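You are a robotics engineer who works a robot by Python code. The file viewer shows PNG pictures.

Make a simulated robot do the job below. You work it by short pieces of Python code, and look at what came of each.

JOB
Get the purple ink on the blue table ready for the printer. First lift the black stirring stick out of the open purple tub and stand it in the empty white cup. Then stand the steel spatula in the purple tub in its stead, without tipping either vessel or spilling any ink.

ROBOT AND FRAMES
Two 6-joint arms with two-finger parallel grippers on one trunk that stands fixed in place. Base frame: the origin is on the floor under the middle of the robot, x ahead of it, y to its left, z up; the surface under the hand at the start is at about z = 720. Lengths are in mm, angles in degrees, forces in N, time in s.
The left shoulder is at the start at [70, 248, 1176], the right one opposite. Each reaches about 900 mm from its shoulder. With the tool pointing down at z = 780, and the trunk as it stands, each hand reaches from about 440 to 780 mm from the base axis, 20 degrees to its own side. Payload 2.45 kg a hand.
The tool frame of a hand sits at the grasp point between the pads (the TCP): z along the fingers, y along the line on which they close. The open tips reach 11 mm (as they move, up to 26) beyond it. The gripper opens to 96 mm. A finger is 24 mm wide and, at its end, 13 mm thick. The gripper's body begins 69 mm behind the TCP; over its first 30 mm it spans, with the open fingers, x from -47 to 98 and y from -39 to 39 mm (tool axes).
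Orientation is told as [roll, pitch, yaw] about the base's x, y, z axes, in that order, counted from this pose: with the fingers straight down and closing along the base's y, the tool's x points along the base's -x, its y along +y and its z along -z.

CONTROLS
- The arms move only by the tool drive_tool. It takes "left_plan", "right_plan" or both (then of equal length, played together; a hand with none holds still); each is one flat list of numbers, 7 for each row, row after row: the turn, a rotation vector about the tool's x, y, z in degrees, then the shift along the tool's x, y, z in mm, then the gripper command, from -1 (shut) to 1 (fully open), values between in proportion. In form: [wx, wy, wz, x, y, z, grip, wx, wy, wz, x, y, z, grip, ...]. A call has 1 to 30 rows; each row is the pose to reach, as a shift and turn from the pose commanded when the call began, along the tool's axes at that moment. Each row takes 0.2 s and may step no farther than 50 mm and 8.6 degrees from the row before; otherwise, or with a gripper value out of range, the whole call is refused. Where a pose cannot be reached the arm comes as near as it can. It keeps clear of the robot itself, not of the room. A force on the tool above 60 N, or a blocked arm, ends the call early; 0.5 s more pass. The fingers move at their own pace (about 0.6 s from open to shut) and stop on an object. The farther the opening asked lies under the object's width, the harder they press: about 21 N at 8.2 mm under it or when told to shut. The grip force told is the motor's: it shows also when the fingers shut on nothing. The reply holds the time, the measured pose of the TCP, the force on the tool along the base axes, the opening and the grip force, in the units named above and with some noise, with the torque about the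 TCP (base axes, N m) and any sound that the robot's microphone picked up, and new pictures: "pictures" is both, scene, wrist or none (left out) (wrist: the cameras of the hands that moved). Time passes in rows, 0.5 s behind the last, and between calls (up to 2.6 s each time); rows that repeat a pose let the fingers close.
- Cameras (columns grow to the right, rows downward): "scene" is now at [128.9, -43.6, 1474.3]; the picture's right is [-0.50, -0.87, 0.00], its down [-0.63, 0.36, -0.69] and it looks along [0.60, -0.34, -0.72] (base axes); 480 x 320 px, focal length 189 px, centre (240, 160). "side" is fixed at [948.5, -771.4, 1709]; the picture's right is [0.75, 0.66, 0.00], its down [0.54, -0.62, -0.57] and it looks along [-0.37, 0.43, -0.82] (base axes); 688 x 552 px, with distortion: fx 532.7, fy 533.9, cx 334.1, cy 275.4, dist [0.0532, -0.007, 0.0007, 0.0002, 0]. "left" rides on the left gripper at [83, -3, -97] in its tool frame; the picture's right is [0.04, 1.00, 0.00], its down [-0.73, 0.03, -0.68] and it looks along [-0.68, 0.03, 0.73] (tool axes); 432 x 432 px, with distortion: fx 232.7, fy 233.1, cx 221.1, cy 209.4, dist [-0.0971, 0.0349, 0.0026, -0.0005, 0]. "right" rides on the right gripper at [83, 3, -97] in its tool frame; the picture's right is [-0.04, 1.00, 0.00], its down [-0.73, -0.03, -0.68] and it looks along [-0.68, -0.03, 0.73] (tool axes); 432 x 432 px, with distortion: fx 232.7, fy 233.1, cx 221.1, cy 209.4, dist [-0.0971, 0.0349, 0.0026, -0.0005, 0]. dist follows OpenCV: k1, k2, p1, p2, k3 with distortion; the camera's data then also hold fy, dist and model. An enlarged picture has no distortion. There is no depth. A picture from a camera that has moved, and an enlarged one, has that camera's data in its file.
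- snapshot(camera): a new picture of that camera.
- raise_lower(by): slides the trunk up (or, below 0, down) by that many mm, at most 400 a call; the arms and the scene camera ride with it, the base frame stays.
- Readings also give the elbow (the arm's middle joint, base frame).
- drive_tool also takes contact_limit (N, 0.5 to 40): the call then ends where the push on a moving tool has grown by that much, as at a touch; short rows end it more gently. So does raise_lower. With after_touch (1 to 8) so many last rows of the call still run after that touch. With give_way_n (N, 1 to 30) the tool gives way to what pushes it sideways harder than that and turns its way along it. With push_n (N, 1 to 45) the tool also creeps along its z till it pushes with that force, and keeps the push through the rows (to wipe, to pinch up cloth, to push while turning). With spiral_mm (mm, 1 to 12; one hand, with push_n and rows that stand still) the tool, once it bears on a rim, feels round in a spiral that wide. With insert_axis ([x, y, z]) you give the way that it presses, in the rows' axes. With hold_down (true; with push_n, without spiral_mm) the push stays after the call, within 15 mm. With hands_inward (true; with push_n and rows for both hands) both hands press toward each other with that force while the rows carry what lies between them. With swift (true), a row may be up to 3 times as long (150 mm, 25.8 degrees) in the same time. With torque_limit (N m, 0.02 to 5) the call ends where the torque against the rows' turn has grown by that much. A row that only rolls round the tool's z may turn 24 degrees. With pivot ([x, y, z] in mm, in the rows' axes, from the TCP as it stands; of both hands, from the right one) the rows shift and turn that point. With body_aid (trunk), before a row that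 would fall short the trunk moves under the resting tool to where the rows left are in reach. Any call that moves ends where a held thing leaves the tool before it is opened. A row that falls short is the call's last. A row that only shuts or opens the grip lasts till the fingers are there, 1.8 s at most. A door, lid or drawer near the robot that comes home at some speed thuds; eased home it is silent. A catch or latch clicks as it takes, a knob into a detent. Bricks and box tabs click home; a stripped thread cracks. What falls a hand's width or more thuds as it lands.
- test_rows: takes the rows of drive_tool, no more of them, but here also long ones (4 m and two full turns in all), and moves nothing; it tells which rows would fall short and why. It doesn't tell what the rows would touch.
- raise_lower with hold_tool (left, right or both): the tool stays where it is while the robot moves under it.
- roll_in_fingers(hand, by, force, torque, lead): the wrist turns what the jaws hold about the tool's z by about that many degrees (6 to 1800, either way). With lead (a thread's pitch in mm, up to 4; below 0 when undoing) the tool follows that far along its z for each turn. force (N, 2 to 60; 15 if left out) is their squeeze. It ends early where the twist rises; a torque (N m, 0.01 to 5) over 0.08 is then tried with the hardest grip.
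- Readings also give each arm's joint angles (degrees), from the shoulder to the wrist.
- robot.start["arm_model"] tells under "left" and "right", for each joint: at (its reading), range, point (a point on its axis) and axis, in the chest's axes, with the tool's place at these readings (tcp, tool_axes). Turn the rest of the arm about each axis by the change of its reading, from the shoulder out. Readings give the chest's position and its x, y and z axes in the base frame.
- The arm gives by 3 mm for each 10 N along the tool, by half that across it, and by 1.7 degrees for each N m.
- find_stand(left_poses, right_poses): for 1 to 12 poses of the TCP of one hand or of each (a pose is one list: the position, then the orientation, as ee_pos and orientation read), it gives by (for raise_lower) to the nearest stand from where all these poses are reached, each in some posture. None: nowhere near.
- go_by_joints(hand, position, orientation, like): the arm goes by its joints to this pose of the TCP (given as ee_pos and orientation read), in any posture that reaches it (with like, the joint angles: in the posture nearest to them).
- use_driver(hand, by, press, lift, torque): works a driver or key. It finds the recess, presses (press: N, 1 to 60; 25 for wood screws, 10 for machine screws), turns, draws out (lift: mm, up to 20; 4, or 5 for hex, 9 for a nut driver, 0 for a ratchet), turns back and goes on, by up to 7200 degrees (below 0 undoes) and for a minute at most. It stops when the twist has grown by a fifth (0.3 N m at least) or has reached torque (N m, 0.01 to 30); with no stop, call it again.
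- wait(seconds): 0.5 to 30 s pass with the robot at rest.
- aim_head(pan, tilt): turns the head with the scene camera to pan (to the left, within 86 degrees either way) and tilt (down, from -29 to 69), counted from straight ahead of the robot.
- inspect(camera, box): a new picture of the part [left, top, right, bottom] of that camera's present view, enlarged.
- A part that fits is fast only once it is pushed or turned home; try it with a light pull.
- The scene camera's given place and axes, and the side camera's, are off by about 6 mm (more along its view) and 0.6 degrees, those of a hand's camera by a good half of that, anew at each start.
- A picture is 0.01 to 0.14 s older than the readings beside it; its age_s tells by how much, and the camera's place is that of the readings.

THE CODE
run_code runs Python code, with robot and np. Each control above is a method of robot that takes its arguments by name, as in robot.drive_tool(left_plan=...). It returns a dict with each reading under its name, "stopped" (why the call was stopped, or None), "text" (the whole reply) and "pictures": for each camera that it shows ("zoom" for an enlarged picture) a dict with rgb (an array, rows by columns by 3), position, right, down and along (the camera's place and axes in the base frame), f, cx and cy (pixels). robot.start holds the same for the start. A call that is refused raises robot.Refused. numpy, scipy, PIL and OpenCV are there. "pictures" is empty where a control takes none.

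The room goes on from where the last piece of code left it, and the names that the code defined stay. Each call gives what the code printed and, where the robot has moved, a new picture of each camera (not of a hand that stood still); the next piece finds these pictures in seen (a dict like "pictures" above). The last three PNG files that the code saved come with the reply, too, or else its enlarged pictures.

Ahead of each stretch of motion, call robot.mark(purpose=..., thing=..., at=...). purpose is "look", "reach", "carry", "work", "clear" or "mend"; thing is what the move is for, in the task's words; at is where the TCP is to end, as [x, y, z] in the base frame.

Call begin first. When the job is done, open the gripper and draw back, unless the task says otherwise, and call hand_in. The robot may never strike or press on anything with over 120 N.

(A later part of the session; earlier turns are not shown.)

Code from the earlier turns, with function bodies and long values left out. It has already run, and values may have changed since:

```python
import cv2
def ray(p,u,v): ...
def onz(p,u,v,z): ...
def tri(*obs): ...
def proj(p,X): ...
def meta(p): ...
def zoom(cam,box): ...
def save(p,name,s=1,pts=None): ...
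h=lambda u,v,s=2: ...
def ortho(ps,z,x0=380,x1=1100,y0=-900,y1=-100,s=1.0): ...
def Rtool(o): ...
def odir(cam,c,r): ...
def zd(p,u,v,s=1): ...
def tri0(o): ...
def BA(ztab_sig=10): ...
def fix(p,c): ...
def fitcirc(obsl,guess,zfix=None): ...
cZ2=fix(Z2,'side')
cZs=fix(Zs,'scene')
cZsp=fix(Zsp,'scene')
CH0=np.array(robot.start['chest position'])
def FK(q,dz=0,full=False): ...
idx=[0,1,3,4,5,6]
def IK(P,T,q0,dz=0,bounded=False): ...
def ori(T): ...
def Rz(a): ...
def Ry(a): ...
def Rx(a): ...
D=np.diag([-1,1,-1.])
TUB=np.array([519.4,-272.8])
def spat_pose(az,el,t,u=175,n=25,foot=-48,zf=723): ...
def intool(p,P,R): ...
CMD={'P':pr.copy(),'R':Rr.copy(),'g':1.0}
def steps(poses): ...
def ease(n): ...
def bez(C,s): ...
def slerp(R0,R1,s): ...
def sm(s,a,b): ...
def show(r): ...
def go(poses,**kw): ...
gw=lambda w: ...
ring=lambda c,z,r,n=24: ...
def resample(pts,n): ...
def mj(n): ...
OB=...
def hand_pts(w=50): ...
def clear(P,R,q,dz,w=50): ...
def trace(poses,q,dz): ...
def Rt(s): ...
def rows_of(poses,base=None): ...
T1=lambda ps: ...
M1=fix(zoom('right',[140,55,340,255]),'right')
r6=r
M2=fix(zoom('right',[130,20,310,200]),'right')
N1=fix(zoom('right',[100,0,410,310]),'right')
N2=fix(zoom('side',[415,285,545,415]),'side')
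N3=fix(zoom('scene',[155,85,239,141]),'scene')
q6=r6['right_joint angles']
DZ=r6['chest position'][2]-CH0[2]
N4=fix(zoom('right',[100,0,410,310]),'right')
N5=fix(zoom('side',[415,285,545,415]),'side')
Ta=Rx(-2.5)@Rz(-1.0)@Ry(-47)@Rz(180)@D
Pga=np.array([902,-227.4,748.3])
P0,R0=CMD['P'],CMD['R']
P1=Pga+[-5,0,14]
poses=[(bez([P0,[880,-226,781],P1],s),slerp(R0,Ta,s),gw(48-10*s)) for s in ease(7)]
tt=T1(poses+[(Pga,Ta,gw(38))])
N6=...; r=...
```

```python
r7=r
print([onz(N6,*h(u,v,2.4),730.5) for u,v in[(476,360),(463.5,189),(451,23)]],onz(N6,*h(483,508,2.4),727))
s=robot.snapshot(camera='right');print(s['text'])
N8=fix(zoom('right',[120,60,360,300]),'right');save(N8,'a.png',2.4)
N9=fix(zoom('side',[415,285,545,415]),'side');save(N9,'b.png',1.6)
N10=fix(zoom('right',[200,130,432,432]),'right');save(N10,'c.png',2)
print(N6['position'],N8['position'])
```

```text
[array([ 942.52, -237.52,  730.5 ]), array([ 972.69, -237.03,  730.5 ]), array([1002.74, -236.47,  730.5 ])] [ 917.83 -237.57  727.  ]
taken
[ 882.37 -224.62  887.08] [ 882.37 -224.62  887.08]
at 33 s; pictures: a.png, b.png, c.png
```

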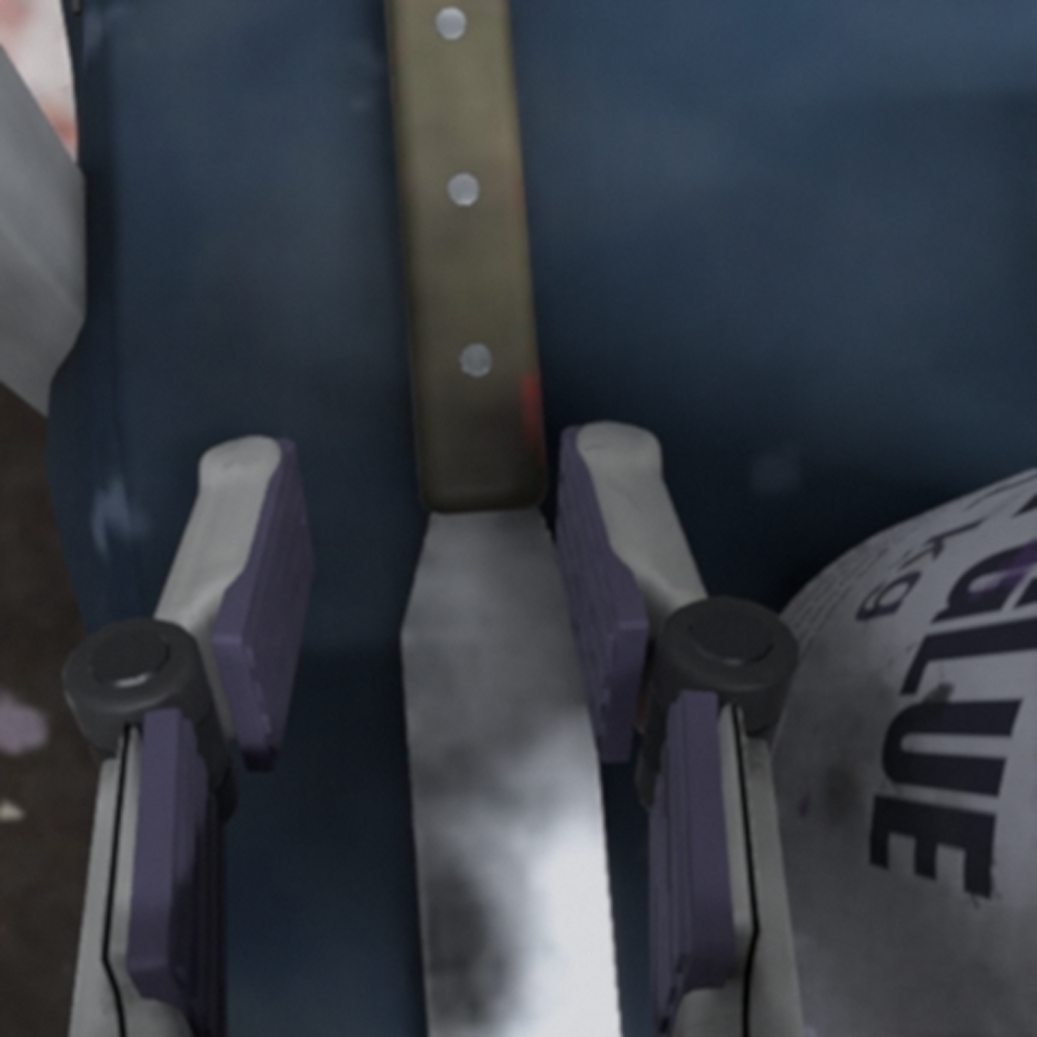

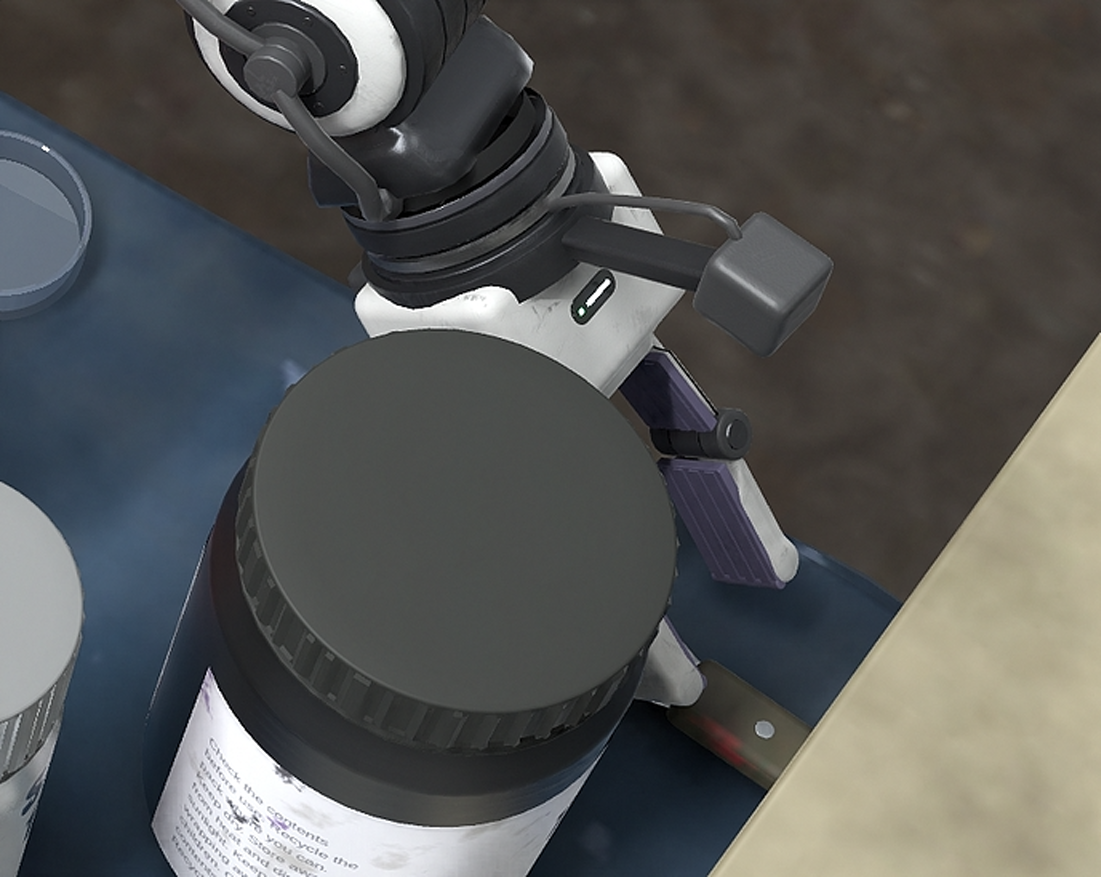

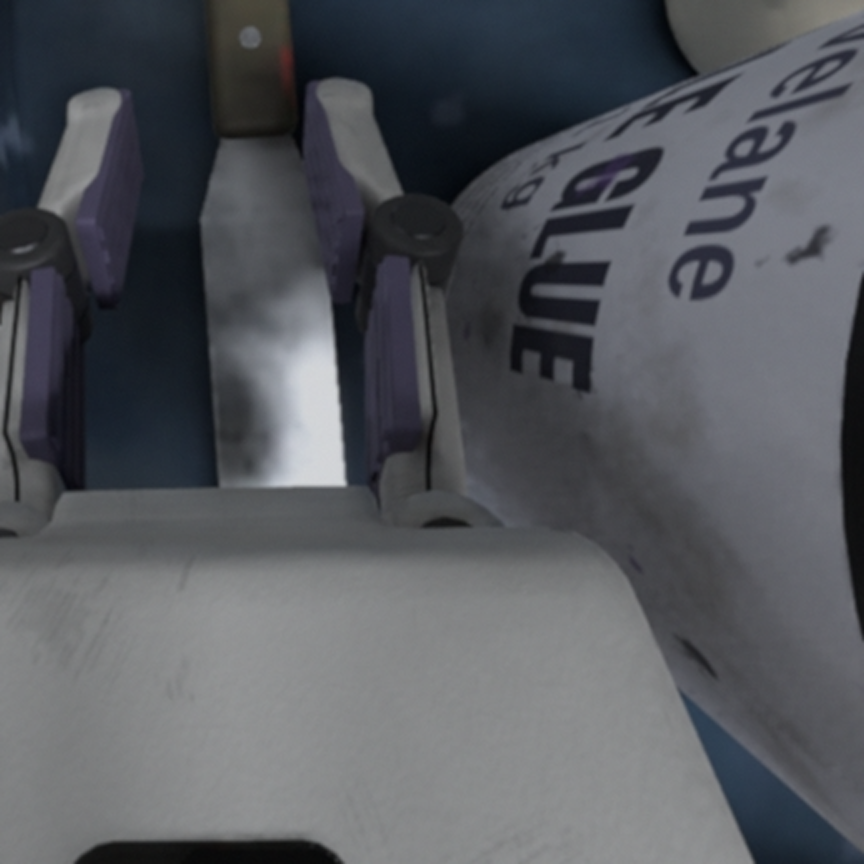

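```python
OB['jar']=([860,-332.3],57.4,900);OB['post']=([987,-148],30,2000);OB['dish']=([670.7,-250],30,733)
q7=r7['right_joint angles'];print(FK(q7,DZ)[0],ori(FK(q7,DZ)[1]))
FOFF=np.array([4.2,-0.8,-4.8])
def trace(poses,q,dz):
    for P,R,g in poses:
        q,e=IK(P-FOFF,Ry(-0.3)@R,q,dz);print(P.round(1),q[idx].round(),round(e,1),clear(P,R,q,dz,max(21,48*(g+1))))
    return q
TS=lambda rx,yw,t:Rx(rx)@Rz(yw)@Ry(-t)@Rz(180)@D
for t,xx in((50,912),(51,914),(52,916)):
    print('t',t,'corner x',xx+26*np.sin(np.radians(t))-12*np.cos(np.radians(t)))
    A=np.array([xx,-234,747.]);B=A+[-70,30,0]
    ps=[(A+(B-A)*s,TS(-1.5+1.5*s,-4+5*s,t),gw(38)) for s in np.linspace(0,1,8)]
    trace(ps,q7,DZ);print(T1(ps))
```

```text
[ 892.74 -227.61  766.67] [   3.92   47.05 -178.16]
t 50 corner x 924.203704204855
[ 912. -234.  747.] [  96.   -2.   26.  -17.  -20. -161.] 0.0 ('jar', 7)
[ 902.  -229.7  747. ] [ 100.   -3.   36.  -20.  -15. -157.] 0.0 ('jar', 8)
[ 892.  -225.4  747. ] [ 103.   -3.   42.  -24.  -11. -154.] 0.0 ('jar', 11)
[ 882.  -221.1  747. ] [ 105.   -3.   48.  -28.   -8. -149.] 0.0 ('jar', 15)
[ 872.  -216.9  747. ] [ 107.   -4.   53.  -36.   -5. -141.] 0.0 ('jar', 19)
[ 862.  -212.6  747. ] [ 109.   -4.   57.  -53.   -3. -123.] 0.0 ('jar', 23)
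[ 852.  -208.3  747. ] [ 111.   -4.   61. -101.   -2.  -75.] 0.0 ('jar', 28)
[ 842. -204.  747.] [ 113.   -4.   65. -153.   -3.  -24.] 0.0 ('jar', 35)
right hand would fall short: row 7, 8 (row 7: the arm can't take that pose from this posture; short by 6.0 mm and 0.0 degrees; another posture of the arm reaches the last pose; with body_aid the robot looks for a place from which the rows are in reach)
t 51 corner x 926.6539503052832
[ 914. -234.  747.] [  96.   -2.   26.  -18.  -19. -160.] 0.0 ('jar', 7)
[ 904.  -229.7  747. ] [ 100.   -3.   36.  -22.  -14. -155.] 0.0 ('jar', 8)
[ 894.  -225.4  747. ] [ 103.   -3.   42.  -27.  -10. -151.] 0.0 ('jar', 11)
[ 884.  -221.1  747. ] [ 105.   -3.   48.  -33.   -7. -144.] 0.0 ('jar', 15)
[ 874.  -216.9  747. ] [ 107.   -4.   53.  -46.   -5. -131.] 0.0 ('jar', 19)
[ 864.  -212.6  747. ] [ 109.   -4.   57.  -76.   -3. -101.] 0.0 ('jar', 23)
[ 854.  -208.3  747. ] [ 111.   -4.   61. -129.   -3.  -48.] 0.0 ('jar', 28)
[ 844. -204.  747.] [ 112.   -4.   65. -160.   -4.  -17.] 0.0 ('jar', 34)
right hand would fall short: row 7, 8 (row 7: the arm can't take that pose from this posture; short by 9.0 mm and 1.0 degrees; another posture of the arm reaches the last pose; with body_aid the robot looks for a place from which the rows are in reach)
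t 52 corner x 929.1003418898669
[ 916. -234.  747.] [  95.   -2.   26.  -20.  -18. -158.] 0.0 ('jar', 7)
[ 906.  -229.7  747. ] [ 100.   -3.   36.  -24.  -13. -153.] 0.0 ('jar', 9)
[ 896.  -225.4  747. ] [ 102.   -3.   42.  -30.   -9. -147.] 0.0 ('jar', 11)
[ 886.  -221.1  747. ] [ 105.   -3.   48.  -40.   -6. -137.] 0.0 ('jar', 15)
[ 876.  -216.9  747. ] [ 107.   -4.   53.  -59.   -4. -118.] 0.0 ('jar', 19)
[ 866.  -212.6  747. ] [ 109.   -4.   57. -101.   -3.  -76.] 0.0 ('jar', 23)
[ 856.  -208.3  747. ] [ 110.   -4.   61. -144.   -4.  -33.] 0.0 ('jar', 28)
[ 846. -204.  747.] [ 112.   -4.   65. -164.   -5.  -13.] 0.0 ('jar', 34)
right hand would fall short: row 6, 7, 8 (row 6: the arm can't take that pose from this posture; short by 5.0 mm and 0.0 degrees; another posture of the arm reaches the last pose; with body_aid the robot looks for a place from which the rows are in reach)
at 33 s; pictures: scene, side
```

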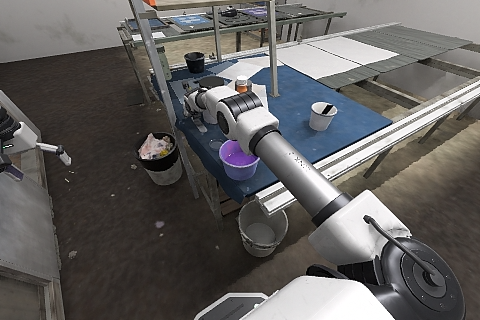

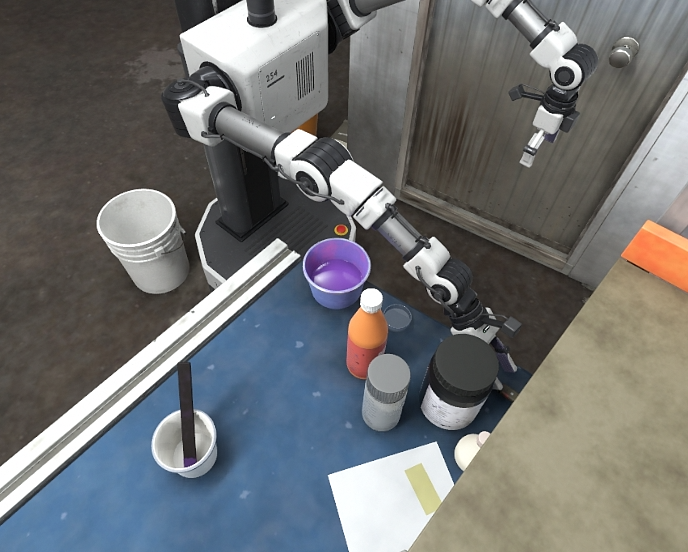

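```python
A=np.array([913,-233.3,748.3]);TA_=TS(-1.5,-4,50)
def dragposes(A,n,g):
    return [(A+np.array([-66*s,23*(1-(1-s)**1.5),0]),TS(-1.5+1.5*s,-4+6.6*(1-(1-s)**1.4),50),g) for s in ease(n)]
dp=dragposes(A,8,-1)
P0,R0=CMD['P'],CMD['R']
poses=[(bez([P0,[909,-233.5,759],A],s),slerp(R0,TA_,min(1,s*1.3)),gw(38)) for s in np.linspace(0,1,7)[1:]]
trace(poses+dp,q7,DZ);tt=T1(poses+dp);print(tt)
if tt.startswith('every'):
    robot.mark(purpose='reach',thing='steel spatula',at=[float(v) for v in A])
    r=go(poses,contact_limit=3.0)
    N6=fix(zoom('right',[120,60,360,300]),'right');save(N6,'a.png',2.4)
    N9=fix(zoom('side',[465,325,545,405]),'side');save(N9,'b.png',1.6)
```

```text
[ 900.8 -229.3  761. ] [ 101.   -3.   34.  -13.  -20. -166.] 0.0 ('jar', 8)
[ 904.1 -230.8  759.3] [ 100.   -3.   32.  -14.  -20. -165.] 0.0 ('jar', 7)
[ 907.  -231.9  757.2] [  99.   -3.   31.  -15.  -20. -163.] 0.0 ('jar', 7)
[ 909.4 -232.7  754.6] [  98.   -3.   29.  -17.  -20. -161.] 0.0 ('jar', 7)
[ 911.4 -233.2  751.7] [  97.   -3.   28.  -17.  -20. -160.] 0.0 ('jar', 7)
[ 913.  -233.3  748.3] [  96.   -3.   25.  -17.  -21. -161.] 0.0 ('jar', 7)
[ 910.5 -232.   748.3] [  97.   -3.   28.  -17.  -19. -161.] 0.0 ('jar', 9)
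[ 903.3 -228.4  748.3] [ 100.   -3.   35.  -18.  -15. -160.] 0.0 ('jar', 11)
[ 892.6 -223.5  748.3] [ 103.   -3.   42.  -18.  -11. -160.] 0.0 ('jar', 15)
[ 880.  -218.4  748.3] [ 106.   -3.   49.  -18.   -7. -160.] 0.0 ('jar', 20)
[ 867.4 -214.2  748.3] [ 109.   -3.   55.  -17.   -3. -162.] 0.0 ('jar', 27)
[ 856.7 -211.6  748.3] [ 110.   -3.   60.  -11.   -1. -168.] 0.0 ('jar', 32)
[ 849.5 -210.5  748.3] [ 112.   -3.   62.  -17.    1. -162.] 0.0 ('jar', 34)
[ 847.  -210.3  748.3] [ 112.   -3.   63.  -15.    2. -164.] 0.0 ('jar', 35)
every row is in reach
stopped None
time_s 34.4
right_ee_pos [915.7, -234.2, 747.6]
right_orientation [2.7, 50.0, 178.2]
right_ft_force [-0.2, 0.8, 0.3]
right_wrist_torque [-0.04, 0.03, -0.02]
right_width 38.3
right_grip_force 0.0
right_joint angles [93.1, -2.4, 0.0, 19.9, -14.6, -23.8, -163.7]
chest position [6.3, -0.5, 955.4]
cmd [ 913.  -233.3  748.3] [  2.33  50.08 177.79]
at 34 s; pictures: scene, right, side, a.png, b.png
```

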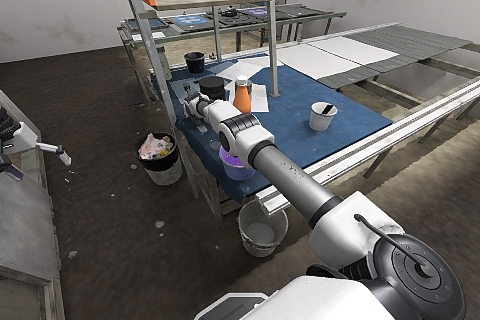

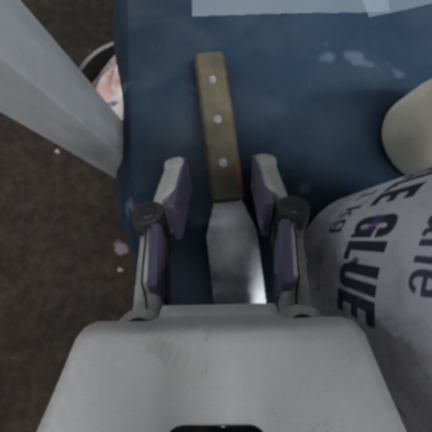

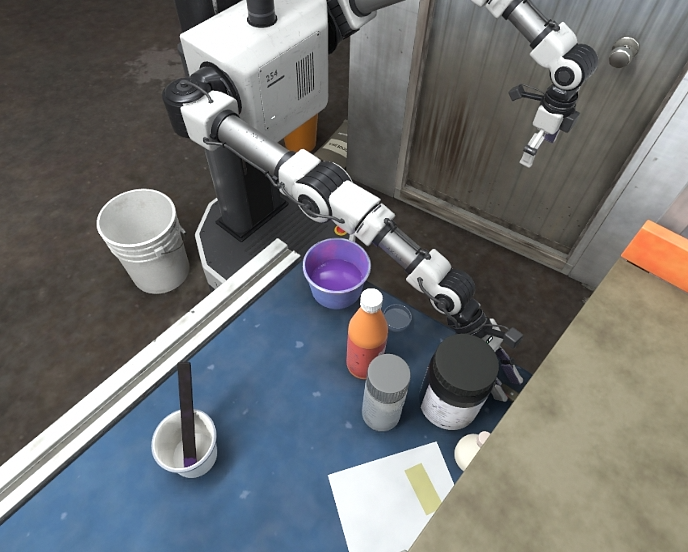

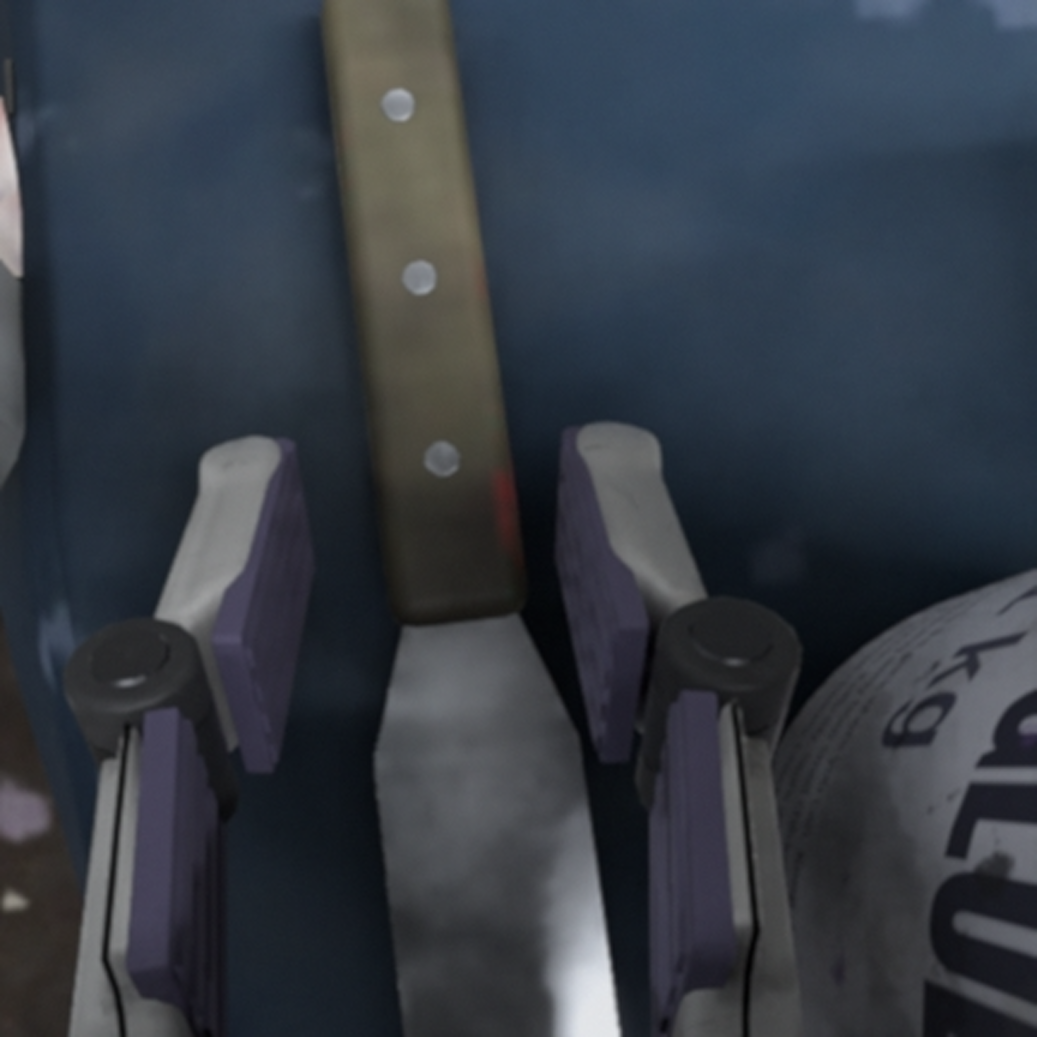

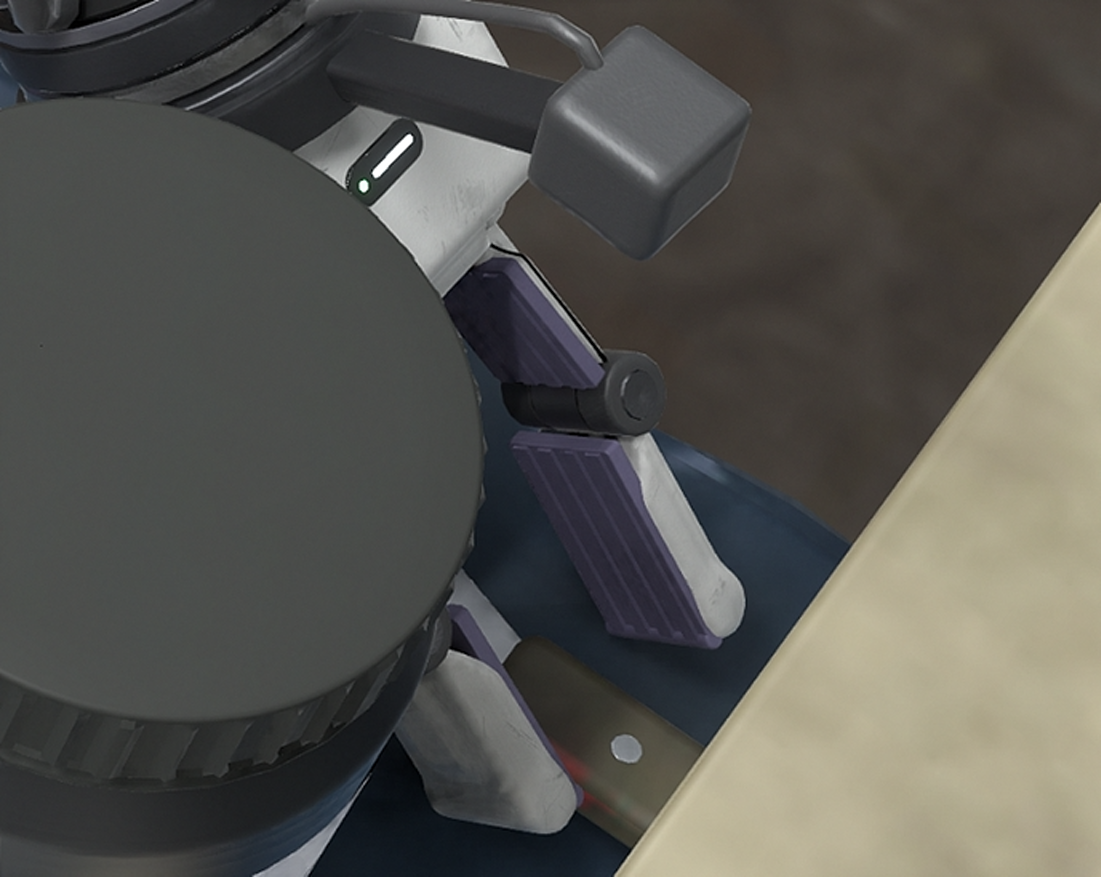

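```python
print('corner',tri((N9,*h(608,633,1.6)),(N6,*h(315,565,2.4))),'rivet',tri((N9,*h(626,748,1.6)),(N6,*h(441.5,458,2.4))))
A2=A+[0,0,-1.0]
r=go([(A+[0,0,-0.5],TA_,gw(30)),(A2,TA_,gw(22)),(A2,TA_,gw(13)),(A2,TA_,gw(13))])
if r['stopped'] is None and 18<r['right_width']<25:
    dp=[(p+[0,0,0.7],R,gw(13)) for p,R,g in dragposes(A2,8,-1)]
    robot.mark(purpose='mend',thing='steel spatula',at=[float(v) for v in dp[-1][0]])
    r=go(dp)
N6=fix(zoom('right',[110,40,380,310]),'right');save(N6,'a.png',2.4)
N9=fix(zoom('side',[375,270,545,405]),'side');save(N9,'b.png',1.6)
```

```text
corner (array([ 926.98, -217.78,  725.59]), [1.8, 1.8]) rivet (array([ 940.37, -238.88,  732.81]), [1.3, 1.3])
stopped None
time_s 36.6
right_ee_pos [915.7, -235.8, 747.4]
right_orientation [2.2, 50.3, 177.6]
right_ft_force [1.7, 0.5, 1.0]
right_wrist_torque [0.03, 0.02, -0.01]
right_width 21.8
right_grip_force 19.3
right_joint angles [93.8, -2.3, 0.0, 21.6, -14.7, -22.4, -163.4]
chest position [6.2, -0.4, 955.3]
left_mean force: [0.16, -0.13, 0.1]
right_mean force: [-0.22, -0.13, 1.56]
cmd [ 913.  -233.3  747.3] [  2.33  50.08 177.79]
stopped None
time_s 39.2
right_ee_pos [847.2, -211.9, 749.4]
right_orientation [0.2, 50.0, -177.4]
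right_ft_force [-0.4, -0.1, -0.5]
right_wrist_torque [-0.02, 0.02, -0.02]
right_width 21.8
right_grip_force 19.4
right_joint angles [112.0, -3.1, 0.0, 63.2, -14.7, 1.6, -164.1]
chest position [6.2, -0.5, 955.4]
cmd [ 847.  -210.3  748. ] [  -0.    50.  -177.4]
at 39 s; pictures: scene, right, side, a.png, b.png
```

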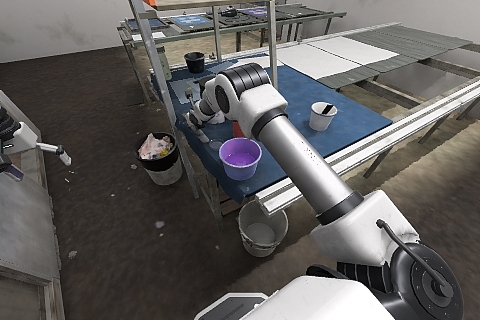

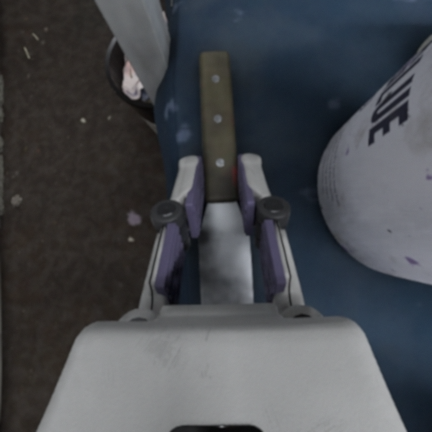

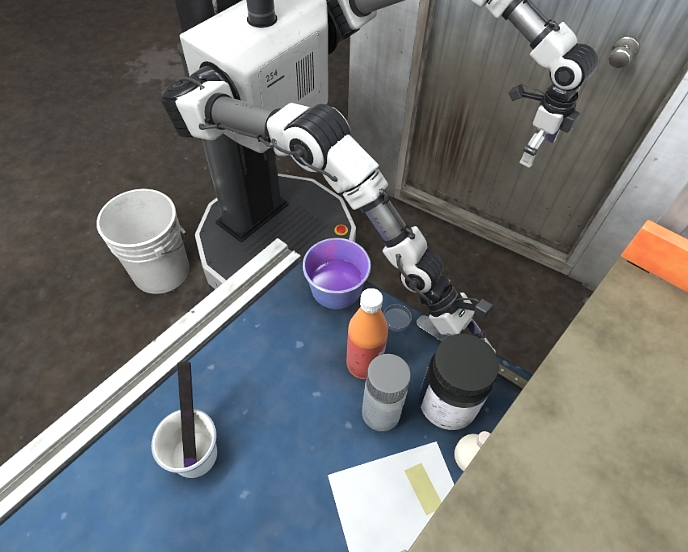

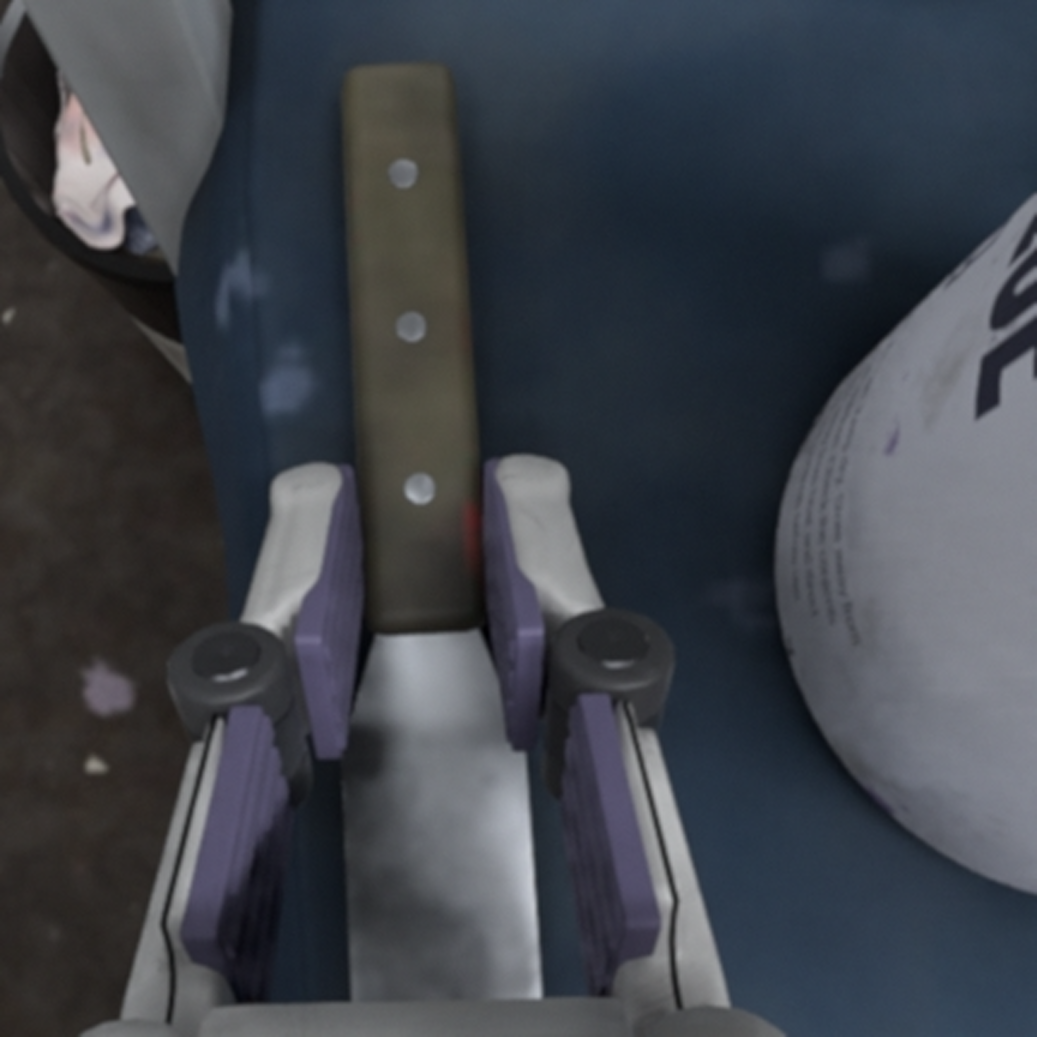

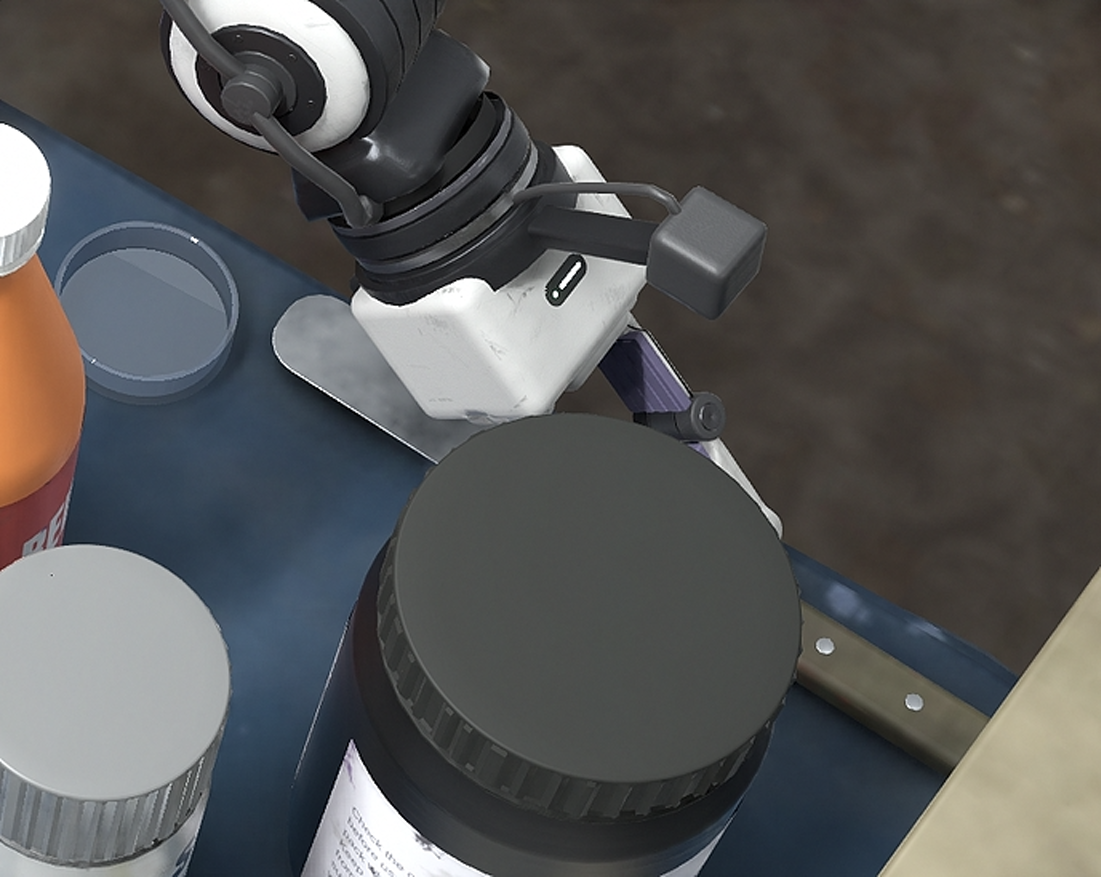

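```python
r8=r
rv=[onz(N6,*h(u,v,2.4),733) for u,v in[(419.5,488),(411,326.5),(403,173)]];print(rv)
P0,R0=CMD['P'],CMD['R']
TB_=TS(-1.0,-1.6,40);B=np.array([880,-208.3,746.3])
Pd=P0+[0,0,-1.5]
poses=[(Pd,R0,gw(13)),(Pd,R0,gw(26)),(Pd+[0,0,1],R0,gw(38))]+[(bez([Pd+[0,0,1],(Pd+B)/2+[6,0,7],B+[0,0,2.5]],s),slerp(R0,TB_,s),gw(38)) for s in ease(7)]+[(B+[0,0,1.2],TB_,gw(38)),(B,TB_,gw(38))]
trace(poses,r['right_joint angles'],DZ);tt=T1(poses);print(tt)
if tt.startswith('every'):
    robot.mark(purpose='reach',thing='steel spatula',at=[float(v) for v in B])
    r=go(poses,contact_limit=4.0)
    N6=fix(zoom('right',[110,40,380,310]),'right');save(N6,'a.png',2.4)
    N9=fix(zoom('side',[455,315,545,405]),'side');save(N9,'b.png',1.6)
```

```text
[array([ 875.1 , -209.41,  733.  ]), array([ 905.32, -207.48,  733.  ]), array([ 935.51, -205.57,  733.  ])]
[ 847.  -210.3  746.5] [ 112.   -3.   63.  -13.    2. -165.] 0.0 ('jar', 35)
[ 847.  -210.3  746.5] [ 112.   -3.   63.  -13.    2. -165.] 0.0 ('jar', 33)
[ 847.  -210.3  747.5] [ 112.   -3.   63.  -14.    2. -165.] 0.0 ('jar', 27)
[ 849.2 -210.2  748.1] [ 112.   -3.   62.  -34.    0. -145.] 0.0 ('jar', 26)
[ 855.  -209.9  749.3] [ 111.   -3.   59.   -6.   -4. -172.] 0.0 ('jar', 26)
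[ 862.7 -209.5  750.5] [ 109.   -4.   54.   -8.   -9. -170.] 0.0 ('jar', 26)
[ 870.  -209.1  750.8] [ 107.   -4.   47.   -8.  -16. -169.] 0.0 ('jar', 26)
[ 875.6 -208.7  750.2] [ 105.   -4.   41.   -8.  -22. -169.] 0.0 ('jar', 27)
[ 878.9 -208.4  749.2] [ 103.   -4.   36.   -8.  -26. -169.] 0.0 ('jar', 28)
[ 880.  -208.3  748.8] [ 102.   -4.   34.   -8.  -27. -169.] 0.0 ('jar', 28)
[ 880.  -208.3  747.5] [ 102.   -4.   34.   -8.  -27. -168.] 0.0 ('jar', 28)
[ 880.  -208.3  746.3] [ 102.   -4.   34.   -8.  -27. -168.] 0.0 ('jar', 28)
every row is in reach
stopped None
time_s 42.4
right_ee_pos [882.1, -209.0, 747.6]
right_orientation [1.3, 40.1, 179.3]
right_ft_force [0.6, -0.7, 0.8]
right_wrist_torque [0.0, -0.03, -0.02]
right_width 38.2
right_grip_force 0.0
right_joint angles [101.2, -4.0, 0.0, 33.2, -8.0, -27.9, -168.9]
chest position [6.1, -0.5, 955.4]
cmd [ 880.  -208.3  746.3] [  1.31  40.02 179.24]
at 42 s; pictures: scene, right, side, a.png, b.png
```

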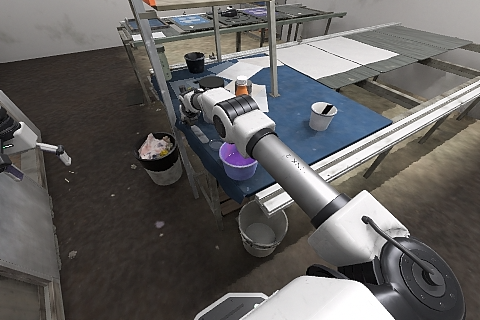

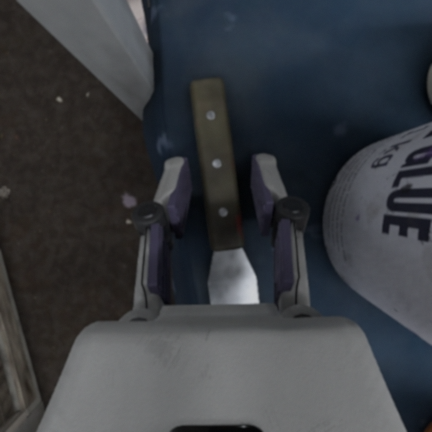

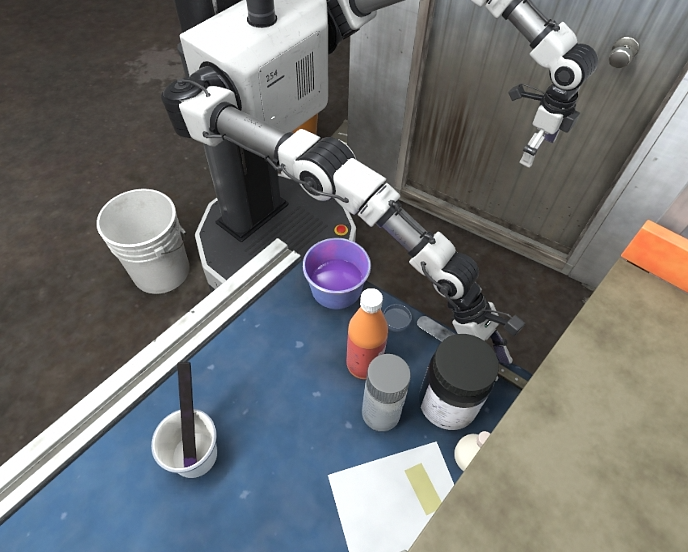

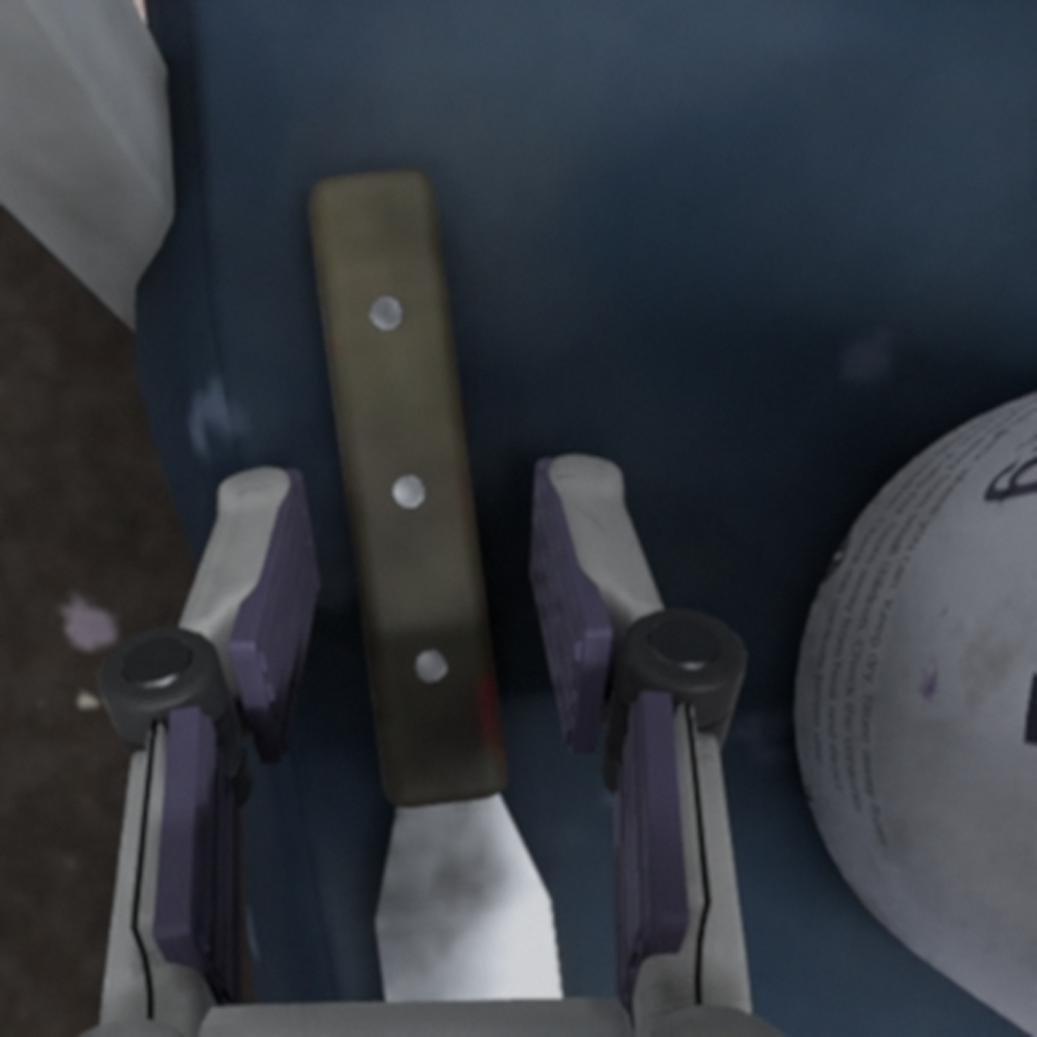

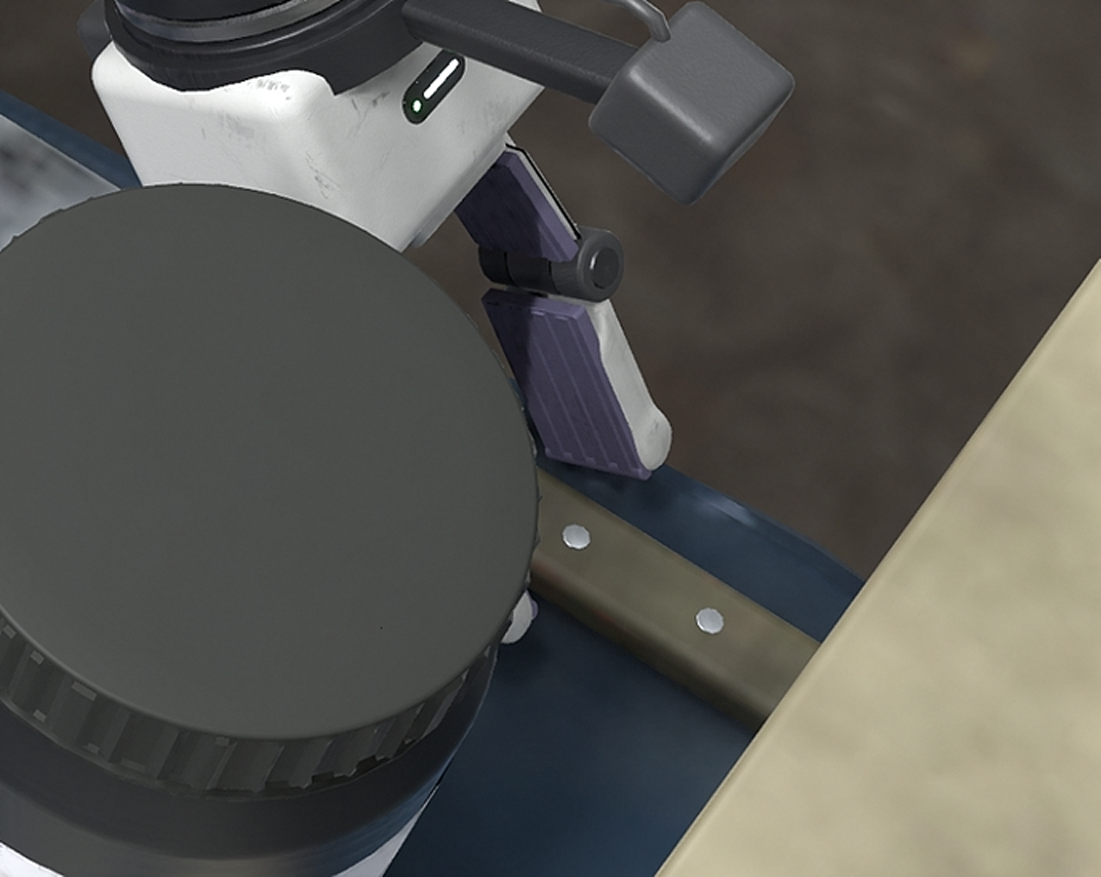

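```python
B2=B+[0,0.5,0]
r=go([(B2,TB_,gw(30)),(B2,TB_,gw(22)),(B2,TB_,-1),(B2,TB_,-1)]);r9=r
N6=fix(zoom('right',[110,40,380,310]),'right');save(N6,'a.png',2.4)
N9=fix(zoom('side',[375,270,545,405]),'side');save(N9,'b.png',1.6)
N7=fix(zoom('scene',[155,85,239,141]),'scene');save(N7,'c.png',2.3)
q9=r['right_joint angles']
R_st=Ry(-40)@Rz(180)@D       # tool axes in the spatula's frame
P_st=np.array([173.5,0,22.5]) # TCP in the spatula's frame (origin at the blade tip)
def sp_pose(az,el,roll,foot,zf):
    Rs=Rz(az)@Ry(-el)@Rx(roll);tip=np.r_[TUB,zf]+Rz(az)@[foot,0,0]
    return tip+Rs@P_st,Rs@R_st
for az in(-20,-15,-10,0,45,50,55,60):
    for roll in(0,-6,-12):
        P,T=sp_pose(az,37.5,roll,-49,723);q,e=IK(P,T,[140,0,0,130,-az,60,-170],DZ)
        P2,T2=sp_pose(az,37.5,roll,-40,820);q2,e2=IK(P2,T2,q,DZ)
        print(az,roll,q[idx].round(),q2[idx].round(),clear(P,T,q,DZ,22))
```

```text
stopped None
time_s 44.2
right_ee_pos [879.3, -208.1, 748.7]
right_orientation [1.0, 40.4, 179.1]
right_ft_force [-1.4, 2.3, 3.5]
right_wrist_torque [0.1, -0.02, -0.02]
right_width 21.9
right_grip_force 20.4
right_joint angles [101.6, -4.0, 0.0, 34.3, -7.6, -27.1, -169.0]
chest position [5.7, -0.1, 955.3]
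left_mean force: [-0.2, -0.26, -0.03]
right_mean force: [-0.65, 1.91, 4.0]
cmd [ 880.  -207.8  746.3] [  1.31  40.02 179.24]
-20 0 [ 135.   -6.  133.   23.   74. -177.] [ 152.   -5.  132.   25.   58. -184.] ('tub', 12)
-20 -6 [ 135.  -11.  131.   31.   71. -180.] [ 151.  -10.  131.   32.   56. -188.] ('tub', 10)
-20 -12 [ 135.  -15.  129.   39.   68. -184.] [ 151.  -14.  129.   40.   54. -194.] ('tub', 8)
-15 0 [ 135.   -2.  134.   16.   75. -179.] [ 152.   -2.  133.   18.   59. -184.] ('tub', 12)
-15 -6 [ 135.   -8.  132.   24.   73. -181.] [ 151.   -7.  132.   25.   57. -187.] ('tub', 10)
-15 -12 [ 135.  -13.  131.   32.   70. -184.] [ 151.  -12.  130.   33.   56. -192.] ('tub', 8)
-10 0 [ 135.    1.  134.   10.   76. -181.] [ 152.    1.  133.   11.   59. -185.] ('tub', 12)
-10 -6 [ 135.   -5.  133.   18.   75. -182.] [ 152.   -4.  133.   18.   58. -187.] ('tub', 10)
-10 -12 [ 135.  -10.  132.   25.   73. -184.] [ 151.  -10.  131.   26.   57. -190.] ('tub', 8)
0 0 [ 136.    8.  134.   -4.   76. -186.] [ 152.    8.  133.   -2.   59. -186.] ('tub', 12)
0 -6 [ 135.    2.  134.    4.   77. -186.] [ 152.    2.  134.    5.   59. -188.] ('tub', 10)
0 -12 [ 135.   -4.  134.   12.   77. -187.] [ 152.   -4.  133.   12.   60. -190.] ('tub', 8)
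45 0 [ 137.   30.  124.  -68.   54. -180.] [ 152.   28.  124.  -72.   45. -166.] ('tub', 12)
45 -6 [ 137.   28.  127.  -60.   57. -190.] [ 152.   26.  127.  -61.   46. -177.] ('tub', 10)
45 -12 [ 137.   26.  130.  -51.   61. -198.] [ 153.   24.  130.  -52.   49. -188.] ('tub', 8)
50 0 [ 137.   31.  122.  -76.   54. -175.] [ 151.   29.  122.  -80.   46. -161.] ('tub', 12)
50 -6 [ 137.   30.  125.  -67.   55. -186.] [ 152.   28.  125.  -70.   46. -173.] ('tub', 10)
50 -12 [ 137.   28.  128.  -59.   59. -196.] [ 153.   26.  129.  -60.   48. -184.] ('tub', 8)
55 0 [ 136.   31.  120.  -84.   54. -171.] [ 151.   29.  120.  -88.   48. -156.] ('tub', 12)
55 -6 [ 137.   31.  123.  -75.   54. -182.] [ 152.   29.  124.  -79.   46. -167.] ('tub', 10)
55 -12 [ 137.   29.  127.  -67.   57. -192.] [ 152.   27.  127.  -69.   47. -179.] ('tub', 8)
60 0 [ 136.   31.  117.  -91.   55. -166.] [ 150.   30.  118.  -96.   50. -151.] ('tub', 12)
60 -6 [ 137.   31.  121.  -83.   54. -177.] [ 151.   29.  122.  -87.   48. -162.] ('tub', 10)
60 -12 [ 137.   31.  125.  -75.   55. -188.] [ 152.   29.  125.  -78.   47. -174.] ('tub', 8)
at 44 s; pictures: scene, right, side, a.png, b.png, c.png
```

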